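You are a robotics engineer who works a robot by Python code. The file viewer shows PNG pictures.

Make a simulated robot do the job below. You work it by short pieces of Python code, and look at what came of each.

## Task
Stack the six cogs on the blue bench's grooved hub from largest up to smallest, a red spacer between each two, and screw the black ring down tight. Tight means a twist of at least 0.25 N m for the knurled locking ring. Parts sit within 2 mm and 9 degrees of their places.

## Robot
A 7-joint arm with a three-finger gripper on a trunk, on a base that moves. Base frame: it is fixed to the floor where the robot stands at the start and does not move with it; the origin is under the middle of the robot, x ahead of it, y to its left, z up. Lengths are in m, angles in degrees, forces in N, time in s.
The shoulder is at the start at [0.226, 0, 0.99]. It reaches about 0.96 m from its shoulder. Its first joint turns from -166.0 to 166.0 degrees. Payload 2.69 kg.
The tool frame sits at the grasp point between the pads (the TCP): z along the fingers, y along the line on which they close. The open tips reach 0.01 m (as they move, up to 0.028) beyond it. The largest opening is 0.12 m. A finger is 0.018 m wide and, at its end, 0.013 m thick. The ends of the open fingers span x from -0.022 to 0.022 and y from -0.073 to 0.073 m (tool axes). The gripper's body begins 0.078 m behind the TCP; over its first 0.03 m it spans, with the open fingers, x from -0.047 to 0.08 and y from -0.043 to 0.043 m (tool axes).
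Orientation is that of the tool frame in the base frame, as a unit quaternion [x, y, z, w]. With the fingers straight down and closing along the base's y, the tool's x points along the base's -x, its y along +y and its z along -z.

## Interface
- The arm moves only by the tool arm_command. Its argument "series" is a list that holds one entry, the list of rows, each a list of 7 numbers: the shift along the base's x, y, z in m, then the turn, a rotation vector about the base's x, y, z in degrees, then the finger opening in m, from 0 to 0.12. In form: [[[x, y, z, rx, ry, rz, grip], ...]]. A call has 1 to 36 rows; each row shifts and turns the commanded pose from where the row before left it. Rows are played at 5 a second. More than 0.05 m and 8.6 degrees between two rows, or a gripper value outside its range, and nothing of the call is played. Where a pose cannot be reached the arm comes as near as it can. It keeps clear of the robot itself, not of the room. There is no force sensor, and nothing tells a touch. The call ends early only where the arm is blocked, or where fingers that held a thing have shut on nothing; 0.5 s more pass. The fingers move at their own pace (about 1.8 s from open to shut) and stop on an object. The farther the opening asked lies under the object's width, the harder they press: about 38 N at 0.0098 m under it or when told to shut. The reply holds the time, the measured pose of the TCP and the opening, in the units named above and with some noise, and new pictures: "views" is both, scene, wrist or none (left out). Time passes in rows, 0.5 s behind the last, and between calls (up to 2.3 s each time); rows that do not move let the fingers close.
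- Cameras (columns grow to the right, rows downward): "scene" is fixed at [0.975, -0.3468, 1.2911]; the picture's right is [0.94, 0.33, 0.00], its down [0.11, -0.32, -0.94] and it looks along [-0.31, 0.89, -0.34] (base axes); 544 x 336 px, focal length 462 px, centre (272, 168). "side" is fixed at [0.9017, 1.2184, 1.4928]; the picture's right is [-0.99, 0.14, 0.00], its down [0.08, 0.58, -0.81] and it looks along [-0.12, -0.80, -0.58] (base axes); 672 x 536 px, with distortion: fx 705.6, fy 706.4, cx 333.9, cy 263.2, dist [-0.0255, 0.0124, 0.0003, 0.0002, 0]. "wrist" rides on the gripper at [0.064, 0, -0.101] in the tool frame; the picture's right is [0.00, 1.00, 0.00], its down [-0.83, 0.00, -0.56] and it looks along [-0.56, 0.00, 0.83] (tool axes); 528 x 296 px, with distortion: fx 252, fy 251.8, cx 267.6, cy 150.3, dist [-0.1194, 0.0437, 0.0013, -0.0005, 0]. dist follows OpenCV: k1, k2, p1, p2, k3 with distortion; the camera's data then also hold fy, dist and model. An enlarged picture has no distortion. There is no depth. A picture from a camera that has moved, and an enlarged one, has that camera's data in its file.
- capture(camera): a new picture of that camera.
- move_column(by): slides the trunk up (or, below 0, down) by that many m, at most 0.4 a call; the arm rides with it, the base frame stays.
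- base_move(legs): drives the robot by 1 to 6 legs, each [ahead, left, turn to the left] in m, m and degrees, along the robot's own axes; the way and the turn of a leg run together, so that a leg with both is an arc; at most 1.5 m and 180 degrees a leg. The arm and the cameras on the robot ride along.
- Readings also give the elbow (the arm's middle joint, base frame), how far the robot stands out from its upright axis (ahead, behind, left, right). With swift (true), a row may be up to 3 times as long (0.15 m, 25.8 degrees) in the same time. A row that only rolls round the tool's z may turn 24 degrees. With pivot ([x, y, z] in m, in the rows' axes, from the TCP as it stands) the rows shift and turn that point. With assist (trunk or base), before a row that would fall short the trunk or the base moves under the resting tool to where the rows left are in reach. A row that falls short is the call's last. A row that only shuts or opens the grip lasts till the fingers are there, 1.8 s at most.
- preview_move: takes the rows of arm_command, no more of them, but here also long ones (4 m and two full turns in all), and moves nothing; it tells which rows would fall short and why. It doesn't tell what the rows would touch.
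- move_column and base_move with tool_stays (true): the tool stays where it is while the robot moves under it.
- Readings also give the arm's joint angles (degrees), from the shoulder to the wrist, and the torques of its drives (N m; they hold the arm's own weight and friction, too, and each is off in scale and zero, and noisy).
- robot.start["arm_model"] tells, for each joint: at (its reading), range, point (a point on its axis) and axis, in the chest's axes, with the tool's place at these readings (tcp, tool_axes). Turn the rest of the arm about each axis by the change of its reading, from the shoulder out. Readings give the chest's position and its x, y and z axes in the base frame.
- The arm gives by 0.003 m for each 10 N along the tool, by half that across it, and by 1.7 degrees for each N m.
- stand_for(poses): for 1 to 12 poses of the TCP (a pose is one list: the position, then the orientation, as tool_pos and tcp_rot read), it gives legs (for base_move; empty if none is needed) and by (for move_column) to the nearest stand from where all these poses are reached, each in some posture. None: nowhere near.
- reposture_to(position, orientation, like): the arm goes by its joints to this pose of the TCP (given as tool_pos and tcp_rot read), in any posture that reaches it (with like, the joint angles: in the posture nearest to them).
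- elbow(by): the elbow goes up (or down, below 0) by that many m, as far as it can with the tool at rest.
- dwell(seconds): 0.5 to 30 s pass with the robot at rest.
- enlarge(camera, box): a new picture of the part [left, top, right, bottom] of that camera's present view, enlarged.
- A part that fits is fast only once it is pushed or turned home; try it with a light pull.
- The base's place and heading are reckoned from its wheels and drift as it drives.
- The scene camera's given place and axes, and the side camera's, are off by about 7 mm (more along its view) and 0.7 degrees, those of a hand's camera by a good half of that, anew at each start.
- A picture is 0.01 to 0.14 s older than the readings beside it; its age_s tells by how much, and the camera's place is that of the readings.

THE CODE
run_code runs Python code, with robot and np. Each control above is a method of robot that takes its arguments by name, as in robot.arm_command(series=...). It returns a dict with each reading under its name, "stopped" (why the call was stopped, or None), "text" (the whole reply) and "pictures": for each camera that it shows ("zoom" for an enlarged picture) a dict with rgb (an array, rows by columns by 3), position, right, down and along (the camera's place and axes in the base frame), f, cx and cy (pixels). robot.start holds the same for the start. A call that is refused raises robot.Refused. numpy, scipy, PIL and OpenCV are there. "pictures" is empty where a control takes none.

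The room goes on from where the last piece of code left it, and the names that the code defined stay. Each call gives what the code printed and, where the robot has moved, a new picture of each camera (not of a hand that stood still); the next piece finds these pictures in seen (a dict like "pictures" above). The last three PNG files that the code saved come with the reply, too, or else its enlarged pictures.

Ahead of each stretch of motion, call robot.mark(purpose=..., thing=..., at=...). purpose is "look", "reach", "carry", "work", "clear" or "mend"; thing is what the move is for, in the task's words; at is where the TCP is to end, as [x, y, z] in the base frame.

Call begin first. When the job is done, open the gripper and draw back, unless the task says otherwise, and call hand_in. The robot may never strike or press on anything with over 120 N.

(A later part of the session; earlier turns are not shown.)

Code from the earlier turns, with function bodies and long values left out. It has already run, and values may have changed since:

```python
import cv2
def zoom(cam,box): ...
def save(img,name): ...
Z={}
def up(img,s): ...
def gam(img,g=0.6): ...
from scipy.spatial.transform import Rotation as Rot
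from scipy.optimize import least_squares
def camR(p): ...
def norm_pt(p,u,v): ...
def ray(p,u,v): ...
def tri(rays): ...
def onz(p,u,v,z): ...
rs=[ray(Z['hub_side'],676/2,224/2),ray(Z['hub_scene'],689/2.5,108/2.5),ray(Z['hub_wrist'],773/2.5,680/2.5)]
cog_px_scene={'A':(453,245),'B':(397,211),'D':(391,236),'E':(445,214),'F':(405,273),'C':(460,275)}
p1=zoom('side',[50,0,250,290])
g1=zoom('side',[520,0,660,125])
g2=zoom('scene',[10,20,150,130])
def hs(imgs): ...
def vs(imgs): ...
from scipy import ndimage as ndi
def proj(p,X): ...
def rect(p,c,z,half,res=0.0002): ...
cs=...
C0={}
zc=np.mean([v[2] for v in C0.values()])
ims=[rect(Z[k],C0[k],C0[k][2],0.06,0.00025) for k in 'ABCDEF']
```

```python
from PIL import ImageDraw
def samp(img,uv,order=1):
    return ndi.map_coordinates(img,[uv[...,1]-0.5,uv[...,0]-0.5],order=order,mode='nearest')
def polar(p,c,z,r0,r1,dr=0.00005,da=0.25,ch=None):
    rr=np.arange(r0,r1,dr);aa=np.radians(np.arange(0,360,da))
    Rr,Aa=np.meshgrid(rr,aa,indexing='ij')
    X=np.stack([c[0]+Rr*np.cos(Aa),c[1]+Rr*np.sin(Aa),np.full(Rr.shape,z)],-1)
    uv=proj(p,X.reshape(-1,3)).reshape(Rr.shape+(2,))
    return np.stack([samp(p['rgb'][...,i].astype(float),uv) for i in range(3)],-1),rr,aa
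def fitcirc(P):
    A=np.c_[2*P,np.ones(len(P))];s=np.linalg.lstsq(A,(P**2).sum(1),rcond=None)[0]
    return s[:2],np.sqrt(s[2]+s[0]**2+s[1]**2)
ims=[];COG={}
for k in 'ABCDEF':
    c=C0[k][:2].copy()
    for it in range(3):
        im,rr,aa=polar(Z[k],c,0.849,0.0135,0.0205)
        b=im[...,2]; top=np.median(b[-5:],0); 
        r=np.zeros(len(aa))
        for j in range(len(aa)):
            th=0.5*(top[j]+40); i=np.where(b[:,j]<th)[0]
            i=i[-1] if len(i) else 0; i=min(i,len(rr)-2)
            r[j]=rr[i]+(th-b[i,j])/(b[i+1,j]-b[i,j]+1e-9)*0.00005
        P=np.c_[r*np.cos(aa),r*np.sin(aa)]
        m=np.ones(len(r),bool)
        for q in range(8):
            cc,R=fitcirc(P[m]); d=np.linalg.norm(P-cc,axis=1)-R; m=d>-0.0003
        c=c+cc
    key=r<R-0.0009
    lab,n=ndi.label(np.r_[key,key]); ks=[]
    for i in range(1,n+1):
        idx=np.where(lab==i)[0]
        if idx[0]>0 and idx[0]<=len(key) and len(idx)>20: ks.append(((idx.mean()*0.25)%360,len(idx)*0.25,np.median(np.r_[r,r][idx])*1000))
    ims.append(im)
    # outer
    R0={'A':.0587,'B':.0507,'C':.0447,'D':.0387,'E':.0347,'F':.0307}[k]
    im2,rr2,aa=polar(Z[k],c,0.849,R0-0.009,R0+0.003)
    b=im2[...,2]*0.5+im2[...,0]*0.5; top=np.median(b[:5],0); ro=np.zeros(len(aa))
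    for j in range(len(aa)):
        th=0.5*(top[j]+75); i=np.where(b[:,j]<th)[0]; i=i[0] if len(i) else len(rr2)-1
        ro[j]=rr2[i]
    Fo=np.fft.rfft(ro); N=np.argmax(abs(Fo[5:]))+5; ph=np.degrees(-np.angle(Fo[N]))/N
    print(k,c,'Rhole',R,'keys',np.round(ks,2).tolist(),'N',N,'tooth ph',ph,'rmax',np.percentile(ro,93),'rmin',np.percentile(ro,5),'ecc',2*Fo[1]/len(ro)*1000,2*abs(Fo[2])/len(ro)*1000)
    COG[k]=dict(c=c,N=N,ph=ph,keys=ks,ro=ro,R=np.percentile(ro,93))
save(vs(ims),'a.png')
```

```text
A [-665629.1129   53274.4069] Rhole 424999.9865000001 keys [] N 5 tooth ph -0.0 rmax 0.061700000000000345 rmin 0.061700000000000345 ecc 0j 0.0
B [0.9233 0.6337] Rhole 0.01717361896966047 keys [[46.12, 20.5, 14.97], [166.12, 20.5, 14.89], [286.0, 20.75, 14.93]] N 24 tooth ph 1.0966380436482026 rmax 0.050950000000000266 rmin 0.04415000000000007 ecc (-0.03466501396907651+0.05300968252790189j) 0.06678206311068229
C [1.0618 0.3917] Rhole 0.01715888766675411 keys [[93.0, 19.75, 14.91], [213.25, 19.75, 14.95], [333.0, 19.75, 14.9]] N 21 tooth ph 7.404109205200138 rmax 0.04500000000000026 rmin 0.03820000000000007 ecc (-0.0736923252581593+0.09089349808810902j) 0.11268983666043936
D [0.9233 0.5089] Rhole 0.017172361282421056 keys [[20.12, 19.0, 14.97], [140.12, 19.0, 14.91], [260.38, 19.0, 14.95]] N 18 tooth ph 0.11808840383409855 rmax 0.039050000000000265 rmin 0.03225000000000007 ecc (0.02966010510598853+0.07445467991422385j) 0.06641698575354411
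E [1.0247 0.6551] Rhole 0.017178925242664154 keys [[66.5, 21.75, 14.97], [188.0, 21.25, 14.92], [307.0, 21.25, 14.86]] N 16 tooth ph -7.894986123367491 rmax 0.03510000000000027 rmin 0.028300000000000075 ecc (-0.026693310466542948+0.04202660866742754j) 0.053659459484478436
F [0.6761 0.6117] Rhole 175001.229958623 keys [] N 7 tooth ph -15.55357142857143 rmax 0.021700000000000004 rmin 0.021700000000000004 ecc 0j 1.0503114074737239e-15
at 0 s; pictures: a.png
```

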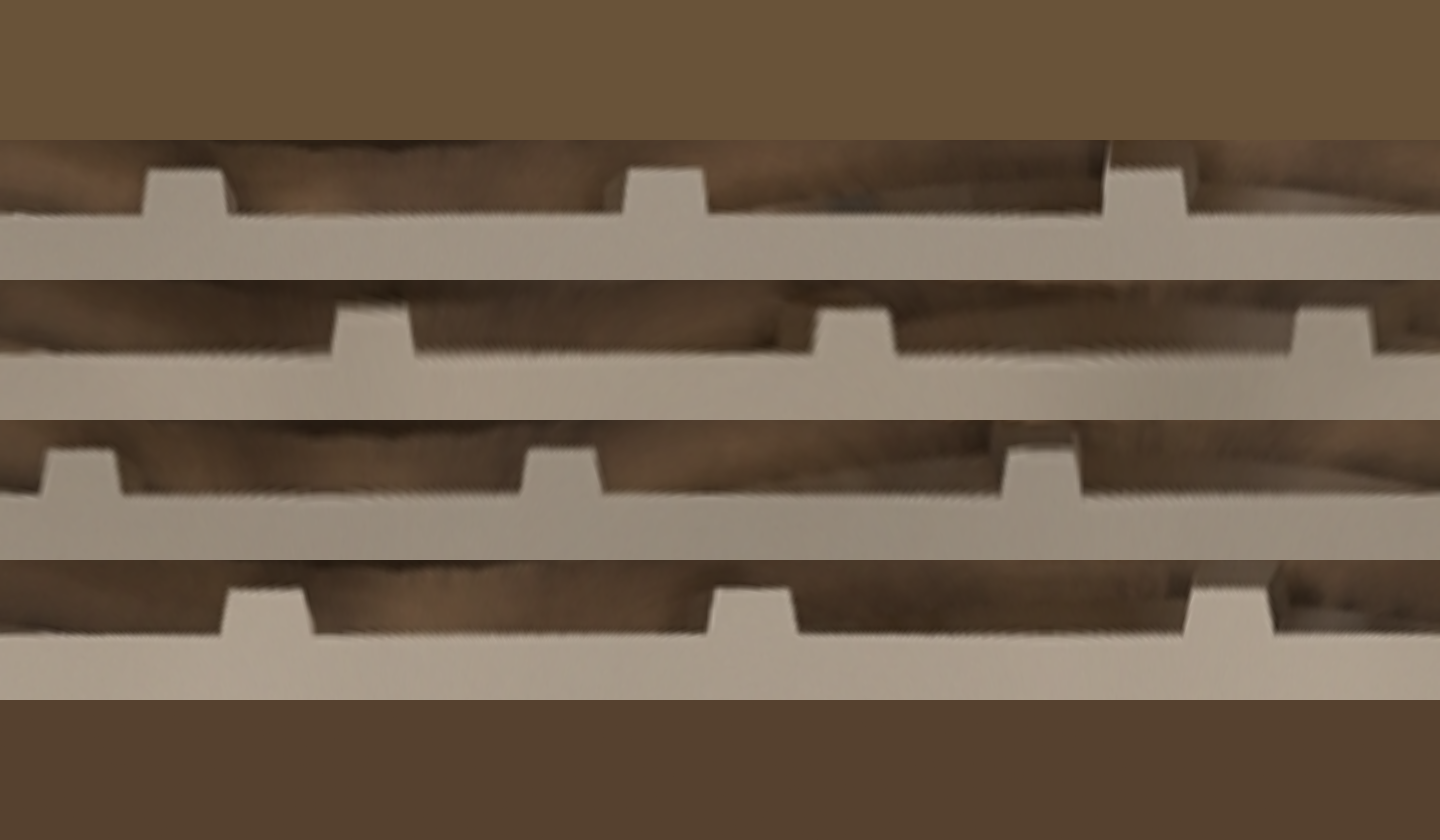

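```python
def cogfit(p,c,z,R0,thr=40):
    c=np.array(c[:2],float)
    for it in range(3):
        im,rr,aa=polar(p,c,z,0.0135,0.0215)
        b=im[...,2]; top=np.median(b[-5:],0); r=np.zeros(len(aa))
        for j in range(len(aa)):
            th=0.5*(top[j]+thr); i=np.where(b[:,j]<th)[0]
            i=i[-1] if len(i) else 0; i=min(i,len(rr)-2)
            r[j]=rr[i]+np.clip((th-b[i,j])/(b[i+1,j]-b[i,j]+1e-9),0,1)*0.00005
        P=np.c_[r*np.cos(aa),r*np.sin(aa)]; m=np.ones(len(r),bool)
        for q in range(8):
            cc,R=fitcirc(P[m]); d=np.linalg.norm(P-cc,axis=1)-R; m=d>-0.0003
        c=c+cc
    key=r<R-0.0009
    lab,n=ndi.label(np.r_[key,key]); ks=[]
    for i in range(1,n+1):
        idx=np.where(lab==i)[0]
        if idx[0]>0 and idx[0]<=len(key) and len(idx)>20: ks.append(((idx.mean()*0.25)%360,len(idx)*0.25,np.median(np.r_[r,r][idx])*1000))
    im2,rr2,aa=polar(p,c,z,R0-0.009,R0+0.003)
    b=im2[...,2]*0.5+im2[...,0]*0.5; top=np.median(b[:5],0); ro=np.zeros(len(aa))
    for j in range(len(aa)):
        th=0.5*(top[j]+75); i=np.where(b[:,j]<th)[0]; i=i[0] if len(i) else len(rr2)-1
        ro[j]=rr2[i]
    Fo=np.fft.rfft(ro); N=np.argmax(abs(Fo[5:]))+5; ph=np.degrees(-np.angle(Fo[N]))/N
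    print(c,'Rhole',R,'keys',np.round(ks,2).tolist(),'N',N,'ph',ph,'rmax',np.percentile(ro,93),'rmin',np.percentile(ro,5))
    return dict(c=c,N=N,ph=ph,keys=ks,ro=ro,R=np.percentile(ro,93)),im2
ims=[]
for k in 'ABCDEF':
    COG[k],im=cogfit(Z[k],C0[k]-[0.0015*(k!='C'),0,0],0.849,{'A':.0587,'B':.0507,'C':.0447,'D':.0387,'E':.0347,'F':.0307}[k]); ims.append(im)
save(vs(ims),'a.png')
for k in 'ABDF':
    g=COG[k];N=g['N'];t=((np.arange(1440)*0.25-g['ph'])*N/360+0.5)%1-0.5
    print(k,[round(1000*(np.median(g['ro'][abs(abs(t)-x)<0.015])-g['R']),2) for x in np.arange(0,0.51,0.025)])
```

```text
[1.0375 0.5125] Rhole 0.017163736904079574 keys [[119.12, 20.0, 14.9], [239.25, 21.25, 14.93], [358.88, 21.5, 14.92]] N 28 ph 3.400444147190939 rmax 0.05885000000000026 rmin 0.05210000000000007
[0.9233 0.6337] Rhole 0.017173759950608457 keys [[46.12, 20.5, 14.97], [166.12, 20.5, 14.89], [286.0, 20.75, 14.93]] N 24 ph 1.0965920778121472 rmax 0.050950000000000266 rmin 0.04415000000000007
[1.0618 0.3917] Rhole 0.017159555722444847 keys [[93.0, 19.75, 14.91], [213.38, 19.5, 14.95], [333.0, 19.75, 14.9]] N 21 ph 7.404183726521084 rmax 0.04500000000000026 rmin 0.03820000000000007
[0.9233 0.5089] Rhole 0.017172418810342798 keys [[20.12, 19.0, 14.97], [140.12, 19.0, 14.91], [260.38, 19.0, 14.95]] N 18 ph 0.1181408613878231 rmax 0.039050000000000265 rmin 0.03225000000000007
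[1.0247 0.6551] Rhole 0.017178894676911326 keys [[66.5, 21.75, 14.97], [187.88, 21.5, 14.92], [307.0, 21.25, 14.86]] N 16 ph -7.895034334802667 rmax 0.03510000000000027 rmin 0.028300000000000075
[0.9588 0.3798] Rhole 0.017145927453330483 keys [[113.88, 22.0, 14.85], [234.62, 21.5, 14.95], [354.0, 19.25, 14.89]] N 14 ph -5.9011099618230896 rmax 0.031163500000000274 rmin 0.02435000000000008
A [np.float64(0.2), np.float64(0.1), np.float64(-0.1), np.float64(-0.3), np.float64(-0.55), np.float64(-1.18), np.float64(-1.95), np.float64(-2.65), np.float64(-3.35), np.float64(-4.0), np.float64(-4.55), np.float64(-5.15), np.float64(-5.65), np.float64(-5.95), np.float64(-6.15), np.float64(-6.38), np.float64(-6.55), np.float64(-6.65), np.float64(-6.7), np.float64(-6.75), np.float64(-6.8)]
B [np.float64(0.2), np.float64(0.1), np.float64(-0.1), np.float64(-0.3), np.float64(-0.55), np.float64(-1.18), np.float64(-1.9), np.float64(-2.68), np.float64(-3.38), np.float64(-4.0), np.float64(-4.6), np.float64(-5.15), np.float64(-5.65), np.float64(-5.95), np.float64(-6.2), np.float64(-6.4), np.float64(-6.6), np.float64(-6.65), np.float64(-6.75), np.float64(-6.8), np.float64(-6.8)]
D [np.float64(0.2), np.float64(0.1), np.float64(-0.1), np.float64(-0.3), np.float64(-0.55), np.float64(-1.2), np.float64(-2.0), np.float64(-2.7), np.float64(-3.4), np.float64(-4.05), np.float64(-4.6), np.float64(-5.15), np.float64(-5.65), np.float64(-5.95), np.float64(-6.2), np.float64(-6.4), np.float64(-6.6), np.float64(-6.7), np.float64(-6.75), np.float64(-6.8), np.float64(-6.85)]
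F [np.float64(0.14), np.float64(0.09), np.float64(-0.11), np.float64(-0.31), np.float64(-0.56), np.float64(-1.19), np.float64(-2.04), np.float64(-2.71), np.float64(-3.41), np.float64(-4.06), np.float64(-4.64), np.float64(-5.19), np.float64(-5.66), np.float64(-5.96), np.float64(-6.21), np.float64(-6.44), np.float64(-6.61), np.float64(-6.71), np.float64(-6.76), np.float64(-6.81), np.float64(-6.86)]
at 0 s; pictures: a.png
```

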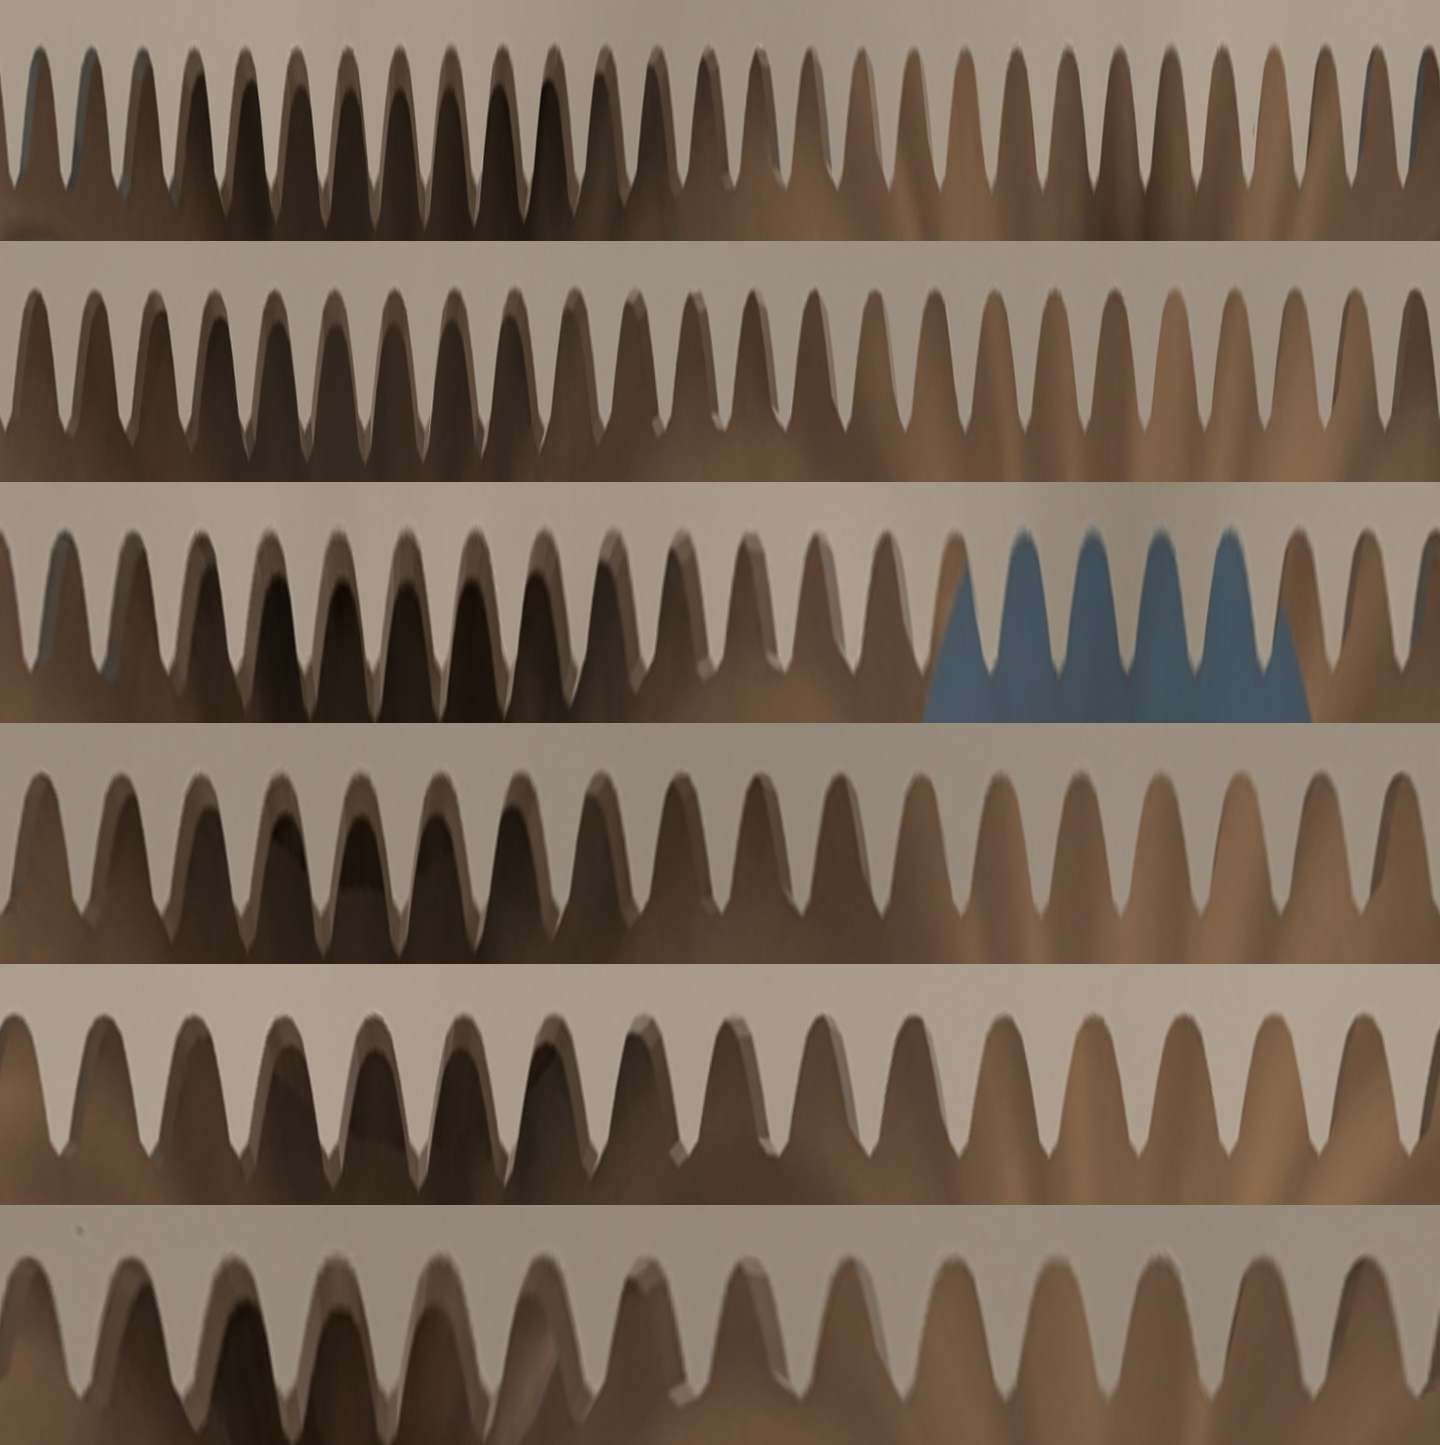

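```python
for i in range(4):
    r=robot.capture(camera='wrist'); p=r['pictures']['wrist']; print(list(r.keys()) if i==0 else '',p['position'],p['right'],p['along'])
print(r['text'])
f1=zoom('wrist',[40,110,200,210]); f2=zoom('wrist',[330,85,528,235])
save(gam(vs([up(f1['rgb'],2),up(f2['rgb'],2)])),'a.png')
S=robot.start['pictures']
save(up(S['side']['rgb'],2),'b.png'); save(up(S['wrist']['rgb'],2.5),'c.png')
for uv in [(260,62),(420,310),(560,535)]: print('bench edge',onz(S['side'],*uv,0.823))
for uv in [(202,259),(83,281)]: print('poster foot',onz(S['side'],*uv,0.823))
for uv in [(535,385),(577,467),(621,377),(660,450)]: print('robot foot',onz(S['side'],*uv,0.0))
```

```text
['stopped', 'text', 'taken', 'pictures'] [0.3355 0.2582 1.2184] [-0.0042  1.     -0.0009] [ 0.5557  0.0016 -0.8314]
 [0.3355 0.2582 1.2184] [-0.0042  1.     -0.0009] [ 0.5557  0.0016 -0.8314]
 [0.3355 0.2582 1.2184] [-0.0042  1.     -0.0009] [ 0.5557  0.0016 -0.8314]
 [0.3355 0.2582 1.2184] [-0.0042  1.     -0.0009] [ 0.5557  0.0016 -0.8314]
taken
bench edge [ 0.8321 -0.6605  0.823 ]
bench edge [0.6579 0.431  0.823 ]
bench edge [0.6008 0.819  0.823 ]
poster foot [0.9807 0.2513 0.823 ]
poster foot [1.1667 0.285  0.823 ]
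robot foot [ 0.1075 -0.1512  0.    ]
robot foot [0.1086 0.1466 0.    ]
robot foot [-0.1587 -0.145   0.    ]
robot foot [-0.1341  0.1269  0.    ]
at 0 s; pictures: a.png, b.png, c.png
```

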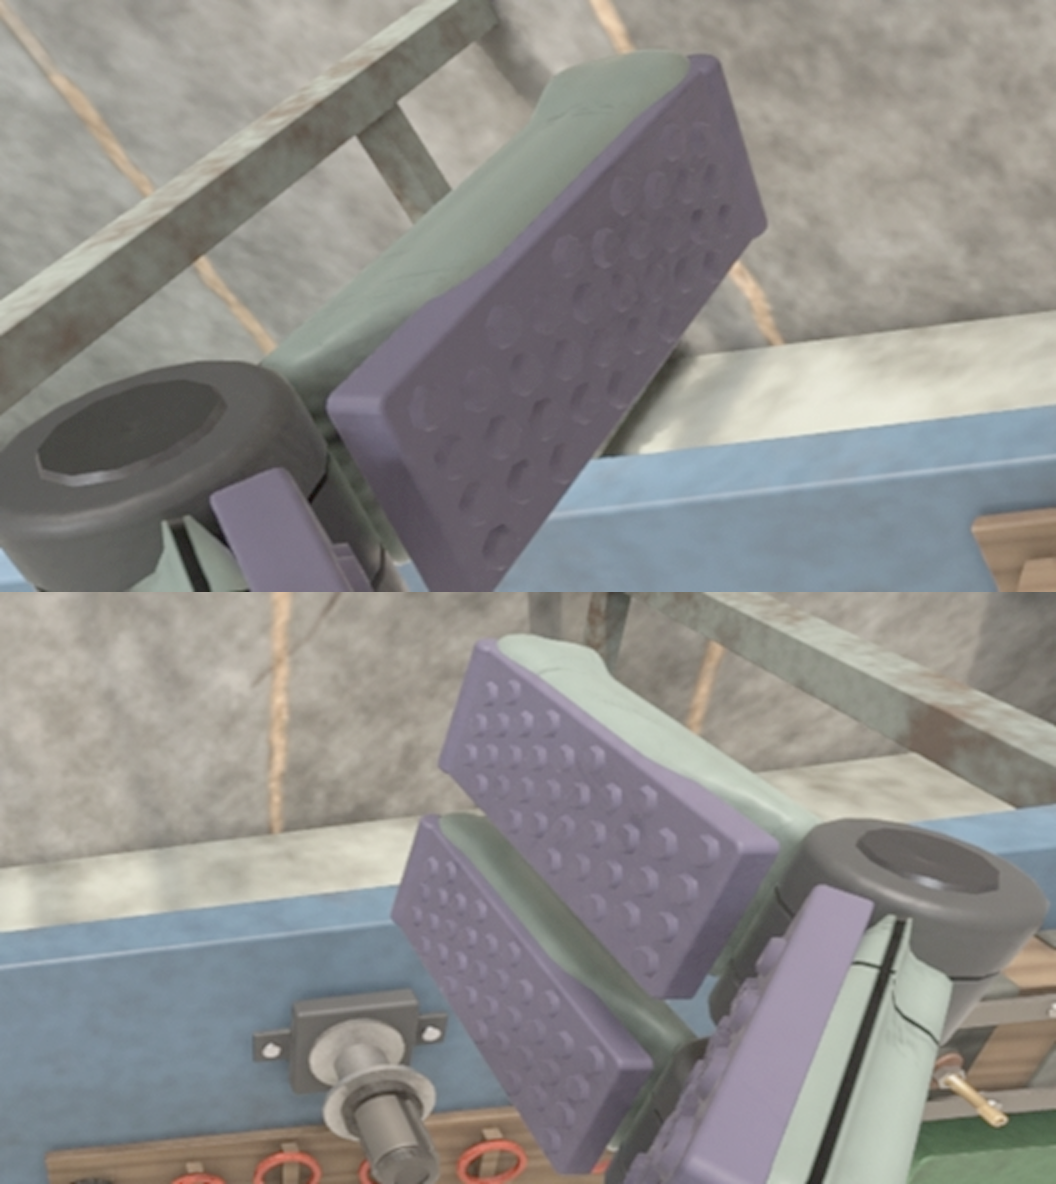

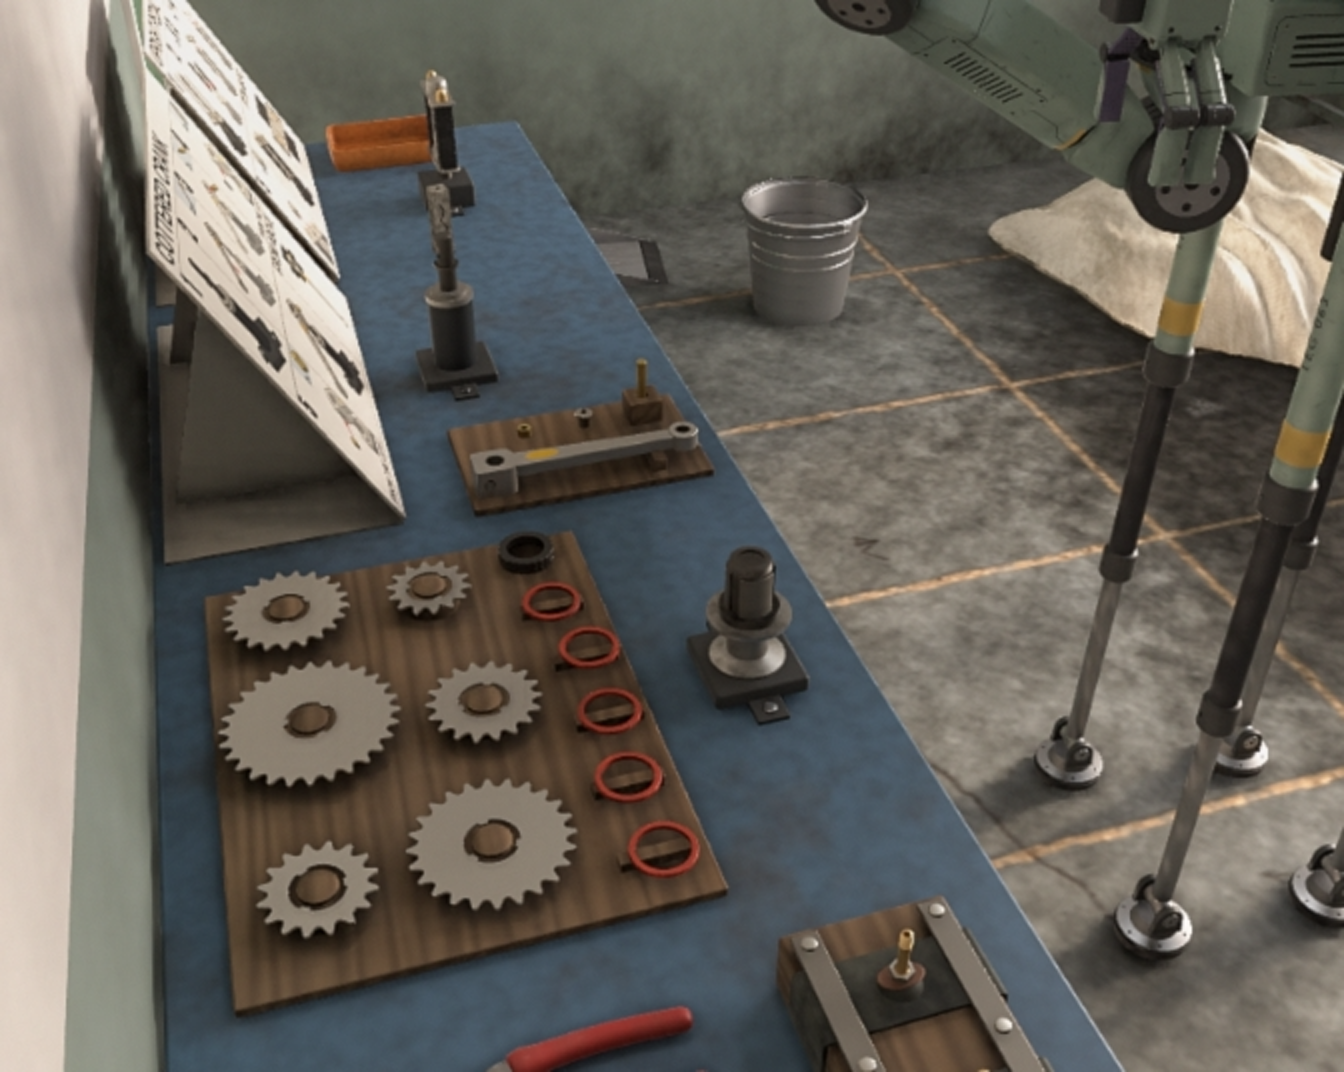

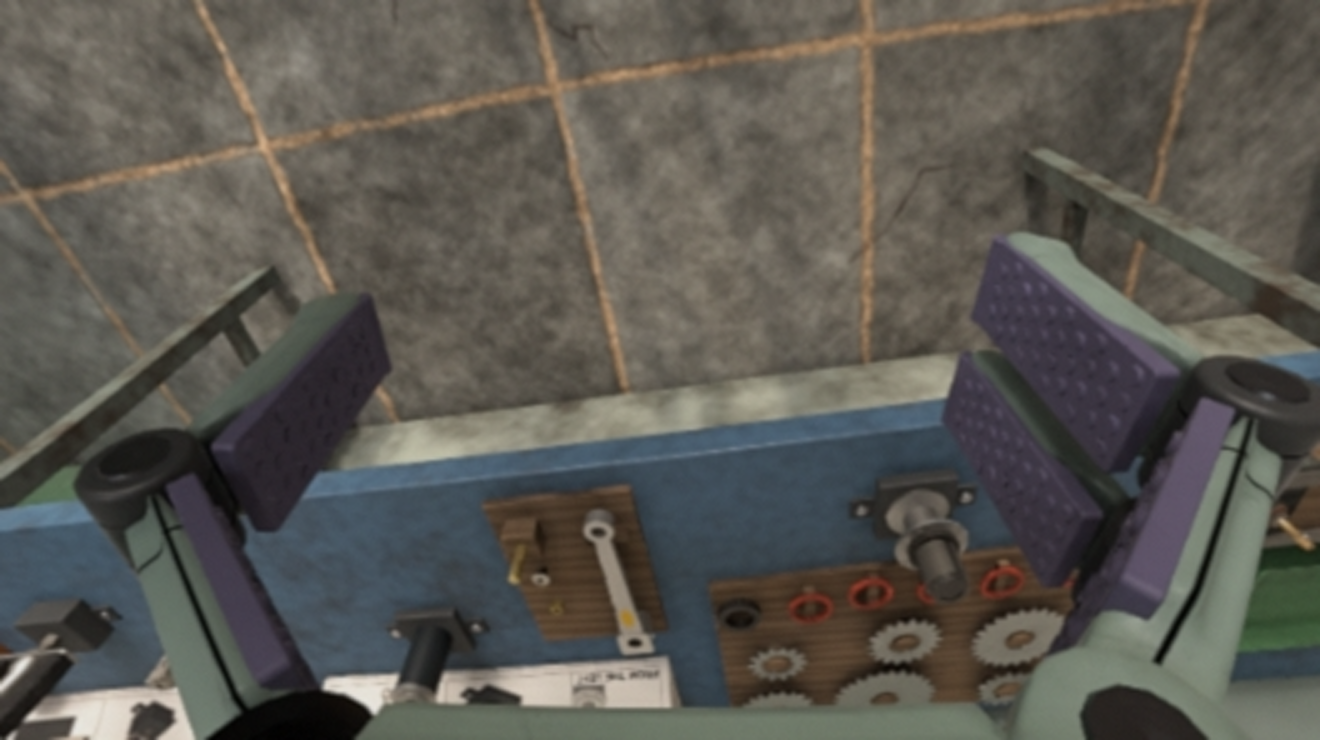

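```python
AM=robot.start['arm_model']
def fk(q):
    Rm=np.eye(3);t=np.zeros(3);pts=[]
    for i in range(7):
        a=np.array(AM['axis'][i]);p=np.array(AM['point'][i]);pts.append(Rm@p+t)
        Ri=Rot.from_rotvec(a/np.linalg.norm(a)*np.radians(q[i]-AM['at'][i])).as_matrix()
        t=t+Rm@(p-Ri@p);Rm=Rm@Ri
    return Rm@np.array(AM['tcp'])+t,Rm@np.array(AM['tool_axes']).T,pts
RD=np.diag([-1.,1,-1])
def Rz(a): return Rot.from_euler('z',a,degrees=True).as_matrix()
def Rtool(yaw): return Rz(yaw)@RD
def quat(yaw): return Rot.from_matrix(Rtool(yaw)).as_quat().tolist()
lo,hi=np.array(AM['range']).T
def ik(P,yaw,base,q0,zc=0.9906):
    Rb=Rz(base[2]);ch=np.array([base[0],base[1],0])+Rb@[0.127,0,zc]
    Pl=Rb.T@(np.array(P)-ch);Rl=Rb.T@Rtool(yaw)
    def f(q):
        p,R,_=fk(q);return np.r_[(p-Pl)*1000,Rot.from_matrix(R@Rl.T).as_rotvec()*300,(q-q0)*0.002,(q[1]-115)*0.02]
    s=least_squares(f,np.clip(q0,lo+.5,hi-.5),bounds=(lo,hi));return s.x,np.linalg.norm(s.fun[:6]),ch+Rb@fk(s.x)[2][3]
tg={'hub':[0.738,0.478,0.96],'A':[1.0375,0.5125,0.86],'C':[1.062,0.392,0.87],'E':[1.025,0.655,0.87],'Eh':[1.025,0.655,0.94],'ring':[0.886,0.334,0.86],'sp5':[0.83,0.65,0.87]}
for base in [(0.22,0.40,9),(0.24,0.32,9),(0.25,0.30,20)]:
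    print(base)
    for k,P in tg.items():
        q,e,el=ik(P,9,base,np.array(AM['at']));print('  ',k,q.round(0),round(e,2),el)
print(robot.stand_for(poses=[P+quat(9) for P in tg.values()]))
```

```text
(0.22, 0.4, 9)
   hub [  77.  114.  -61.  131.  -53.   93. -118.] 0.0 [0.594  0.1489 1.1527]
   A [  39.  114. -105.   77.  -63.   82. -147.] 0.0 [0.7488 0.297  1.1279]
   C [  47.  114. -106.   70.  -62.   84. -162.] 0.0 [0.7275 0.256  1.1261]
   E [  22.  114. -106.   70.  -62.   84. -137.] 0.0 [0.7768 0.3926 1.1261]
   Eh [  22.  114.  -97.   64.  -65.   94. -138.] 0.0 [0.7745 0.3975 1.1331]
   ring [  80.  114.  -91.  111.  -67.   81. -151.] 0.0 [0.5856 0.137  1.1381]
   sp5 [  39.  114.  -88.  113.  -67.   82. -108.] 0.0 [0.7444 0.3003 1.1404]
(0.24, 0.32, 9)
   hub [  61.  114.  -62.  131.  -54.   93. -103.] 0.0 [0.6875 0.1223 1.1537]
   A [  32.  114. -104.   78.  -64.   82. -139.] 0.0 [0.7838 0.2568 1.1284]
   C [  43.  114. -103.   76.  -64.   84. -151.] 0.0 [0.7584 0.1968 1.1288]
   E [  12.  114. -109.   65.  -61.   84. -133.] 0.0 [0.8001 0.3723 1.1237]
   Eh [  11.  114.  -99.   59.  -65.   95. -133.] 0.0 [0.7968 0.3779 1.1311]
   ring [  73.  114.  -88.  117.  -67.   81. -138.] 0.0 [0.6373 0.0751 1.1398]
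   sp5 [  26.  114.  -91.  107.  -67.   82. -101.] 0.0 [0.788  0.2923 1.1391]
(0.25, 0.3, 20)
   hub [  77.  114.  -61.  132.  -53.   93. -106.] 0.0 [0.6659 0.1261 1.1534]
   A [  46.  114. -104.   79.  -64.   82. -140.] 0.0 [0.7774 0.2634 1.129 ]
   C [  56.  114. -103.   76.  -64.   84. -153.] 0.0 [0.7514 0.2081 1.1289]
   E [  26.  114. -107.   68.  -61.   84. -133.] 0.0 [0.7989 0.3733 1.1255]
   Eh [  26.  114.  -98.   62.  -65.   94. -133.] 0.0 [0.796  0.3783 1.1325]
   ring [  87.  114.  -88.  117.  -67.   81. -141.] 0.0 [0.6232 0.0894 1.1396]
   sp5 [  41.  114.  -89.  110.  -67.   82. -102.] 0.0 [0.7819 0.2932 1.1397]
{'stopped': None, 'text': 'legs: [[0.375, 0.3, 0.0]]\nby: 0.0', 'legs': [[0.375, 0.3, 0.0]], 'by': 0.0, 'pictures': {}}
at 0 s; pictures: scene, wrist, side
```

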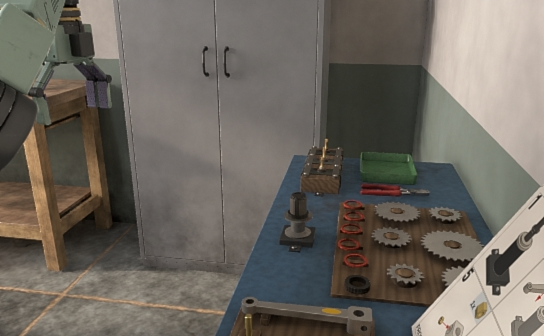

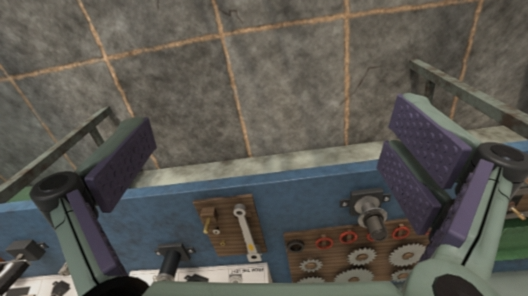

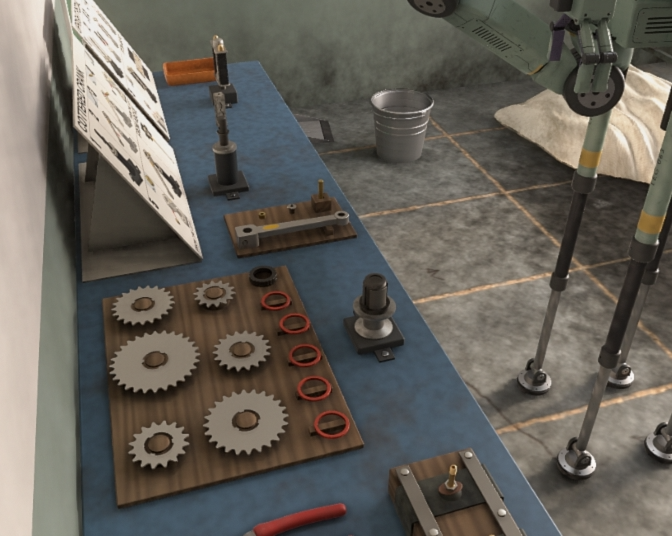

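```python
Z['sp_side2']=zoom('side',[310-56,372-45,310+56,372+45]);Z['sp_side3']=zoom('side',[322-56,410-45,322+56,410+45])
Z['sp_scene2']=zoom('scene',[351-45,226-28,351+45,226+28])
# ---- model based edge fitting ----
TP_x=np.arange(0,0.51,0.025)
TP_y=(np.array([0.2,0.08,-0.1,-0.3,-0.55,-1.19,-1.97,-2.69,-3.39,-4.03,-4.6,-5.16,-5.65,-5.95,-6.2,-6.41,-6.6,-6.68,-6.74,-6.79,-6.83])-0.2)/1000
def circ(r,z,a0=0,a1=360,n=90):
    a=np.radians(np.linspace(a0,a1,n,endpoint=False)+(a1-a0)/n/2)
    return np.c_[r*np.cos(a),r*np.sin(a),np.full(n,z)],np.c_[-np.sin(a),np.cos(a),np.zeros(n)]
def vline(r,a,z0,z1,n=15):
    a=np.radians(a);return np.c_[np.full(n,r*np.cos(a)),np.full(n,r*np.sin(a)),np.linspace(z0,z1,n)],np.tile([0,0,1.],(n,1))
def cat(L): return np.vstack([l[0] for l in L]),np.vstack([l[1] for l in L])
NT=dict(A=28,B=24,C=21,D=18,E=16,F=14)
def cog_curve(k,D,cam=None):
    N=NT[k];ts=np.array([-0.48,-0.4,-0.33,-0.26,-0.2,-0.15,0.15,0.2,0.26,0.33,0.4,0.48])
    def pt(t):
        r=D['R'+k]+np.interp(abs(t),TP_x,TP_y);a=2*np.pi*(np.arange(N)[:,None]+t[None])/N
        return np.stack([r*np.cos(a),r*np.sin(a),0*a],-1).reshape(-1,3)
    P=pt(ts);T=pt(ts+0.01)-pt(ts-0.01);L=[(P,T/np.linalg.norm(T,axis=1)[:,None])]
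    for j in range(3):
        L+=[circ(D['rh'],0,120*j+16,120*j+104,22),circ(D['rk'],0,120*j-6,120*j+6,3)]
    return cat(L)
def sil(cam,r):
    az=np.degrees(np.arctan2(cam[1],cam[0]));h=np.degrees(np.arccos(min(1,r/np.hypot(cam[0],cam[1]))));return az,h
def sp_curve(k,D,cam):
    az,h=sil(cam,D['so']);az,h2=sil(cam,D['si'])
    L=[circ(D['so'],0,az+h+3,az+360-h-3,50),circ(D['so'],-D['st'],az-h+3,az+h-3,40),circ(D['si'],0,az-h2+12,az+h2-12,40),circ(D['si'],-D['st'],az+h2+12,az+360-h2-12,50)]
    return cat(L)
def ring_curve(k,D,cam):
    az,h=sil(cam,D['gi'])
    return cat([circ(D['gi'],0,0,360,90)])
HUBPARTS={'all':1}
def hub_curve(k,D,cam):
    # origin: centre of top face, x through a groove
    L=[circ(D['hr'],0,0,360,60)]
    az,h=sil(cam,D['ht']);L.append(circ(D['ht'],-D['htz'],az+125,az+235,30))
    az,h=sil(cam,D['hsr']);L.append(circ(D['hsr'],-D['hsz'],az-h-25,az+h+25,60));L.append(circ(D['hsr'],-D['hfz'],az-h+8,az+h-8,40))
    az,h=sil(cam,D['hfr']);L.append(circ(D['hfr'],-D['hfz'],az-h-40,az+h+40,80))
    az,h=sil(cam,D['hR']);L+=[vline(D['hR'],az+s*h,-0.012,-0.030,20) for s in(-1,1)]
    return cat(L)
CURVE={**{k:cog_curve for k in 'ABCDEF'},**{'s%d'%i:sp_curve for i in range(1,6)},'ring':ring_curve,'hub':hub_curve}
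D=dict(RA=.05905,RB=.05115,RC=.0452,RD=.03925,RE=.0353,RF=.0313,rh=.01717,rk=.01492,so=.0208,si=.0172,st=.0033,gi=.0148,hr=.0086,ht=.0144,htz=.0005,hsr=.0208,hsz=.039,hfz=.046,hfr=.0295,hR=.0168,scale=1.0)
def model_uv(k,D,Rm,t,p):
    s=D['scale'];cam=Rm.T@(np.array(p['position'])-t)/s
    P,T=CURVE[k](k,D,cam);X=s*P@Rm.T+t
    uv=proj(p,X);d=proj(p,X+1e-4*T@Rm.T)-uv;d/=np.linalg.norm(d,axis=1)[:,None]+1e-12
    return uv,np.c_[d[:,1],-d[:,0]]
def feat(p,k):
    key='_f'+('r' if k[0]=='s' else 'g')
    if key not in p:
        im=p['rgb'].astype(float)
        if k[0]=='s': f=(im[...,0]-1.45*im[...,1])[...,None]; f=np.clip(f,0,45)*2
        else: f=np.sqrt(im)*16
        p[key]=ndi.gaussian_filter(f,(0.8,0.8,0))
    return p[key]
def find_edges(p,k,uv,n,w,gmin=2.0):
    F=feat(p,k);s=np.arange(-w-1,w+1.01,0.25)
    Q=uv[:,None]+n[:,None]*s[None,:,None];tt=np.c_[-n[:,1],n[:,0]]
    V=np.stack([sum(samp(F[...,c],Q+o*tt[:,None]) for o in(-1,0,1))/3 for c in range(F.shape[2])],-1)
    G=np.sqrt((ndi.gaussian_filter1d(V,2,axis=1,order=1,mode='nearest')**2).mean(-1))*4
    Gw=G*np.exp(-0.5*(s/(w*0.9))**2)
    pk=(G[:,1:-1]>=G[:,:-2])&(G[:,1:-1]>G[:,2:]);Gw=Gw[:,1:-1]*pk
    i=Gw.argmax(1)+1;j=np.arange(len(uv));a,b,c=G[j,i-1],G[j,i],G[j,i+1]
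    off=s[i]+0.25*np.clip(0.5*(a-c)/(a-2*b+c-1e-9),-1,1)
    H,W=F.shape[:2]
    ok=(b>gmin)&(abs(off)<w)&(uv[:,0]>3)&(uv[:,0]<W-3)&(uv[:,1]>3)&(uv[:,1]<H-3)&pk.any(1)
    return uv+n*off[:,None],ok
def overlay(p,items,s=2,g=0.7):
    im=gam(up(p['rgb'],s),g).copy()
    for uv,col in items:
        for u,v in uv:
            if abs(u)<5000 and abs(v)<5000: cv2.circle(im,(int(round((u*s-0.5)*8)),int(round((v*s-0.5)*8))),10,col,-1,cv2.LINE_AA,3)
    return im
def fit1(k,p,x0,ws=(12,6,3,2),free=(0,1)):
    x=np.array(x0,float);free=list(free)
    for w in ws:
        uv,n=model_uv(k,D,Rz(x[3]),x[:3],p);e,ok=find_edges(p,k,uv,n,w)
        def f(d):
            y=x.copy();y[free]+=d*np.array([.001,.001,.001,1])[free];return ((model_uv(k,D,Rz(y[3]),y[:3],p)[0]-e)*n).sum(1)[ok]
        s=least_squares(f,np.zeros(len(free)),loss='cauchy',f_scale=w/5,diff_step=None);x[free]+=s.x*np.array([.001,.001,.001,1])[free]
    return x,np.median(abs(s.fun)),ok.mean()
KEY0=dict(A=119.11,B=46.1,C=93.12,D=20.12,E=307.1,F=354.1)
OBJ={k:np.r_[COG[k]['c'],0.849,KEY0[k]] for k in 'ABCDEF'}
for i,(uv,im) in enumerate([((276,300),'ring_side'),((294.5,323),'ring_side'),((305,354.5),'sp_side2'),((314,387.5),'sp_side2'),((331.5,423.5),'sp_side3')]):
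    k='s%d'%(i+1);x,e,o=fit1(k,Z[im],np.r_[onz(S['side'],*uv,0.8439),0]);OBJ[k]=x;print(k,x,e,o)
OBJ['ring'],e,o=fit1('ring',Z['ring_side'],np.r_[onz(Z['ring_side'],293,140.5,0.8433),0],ws=(5,3,2));print(OBJ['ring'],e,o)
OBJ['hub']=np.r_[onz(Z['hub_side'],338,112,0.9253),0]
hs2=onz(Z['hub_scene'],689/2.5,108/2.5,0.9253)
save(overlay(Z['hub_side'],[(model_uv('hub',D,np.eye(3),OBJ['hub'][:3],Z['hub_side'])[0],(0,255,0))]),'a.png')
save(overlay(Z['hub_scene'],[(model_uv('hub',D,np.eye(3),hs2,Z['hub_scene'])[0],(0,255,0))],2.5),'b.png')
save(overlay(Z['ring_side'],[(model_uv(k,D,Rz(OBJ[k][3]),OBJ[k][:3],Z['ring_side'])[0],(0,255,0)) for k in ['s1','s2','ring','F','D']]),'c.png')
```

```text
s1 [0.8702 0.4025 0.8439 0.    ] 0.3584017335522519 1.0
s2 [0.8478 0.4579 0.8439 0.    ] 0.2907718950240098 1.0
s3 [0.8407 0.5247 0.8439 0.    ] 0.3772360519310606 1.0
s4 [0.8357 0.5869 0.8439 0.    ] 0.34374816096718275 1.0
s5 [0.8219 0.649  0.8439 0.    ] 0.23420548622308568 1.0
[0.8849 0.3333 0.8433 0.    ] 0.08622941438508924 1.0
at 0 s; pictures: a.png, b.png, c.png
```

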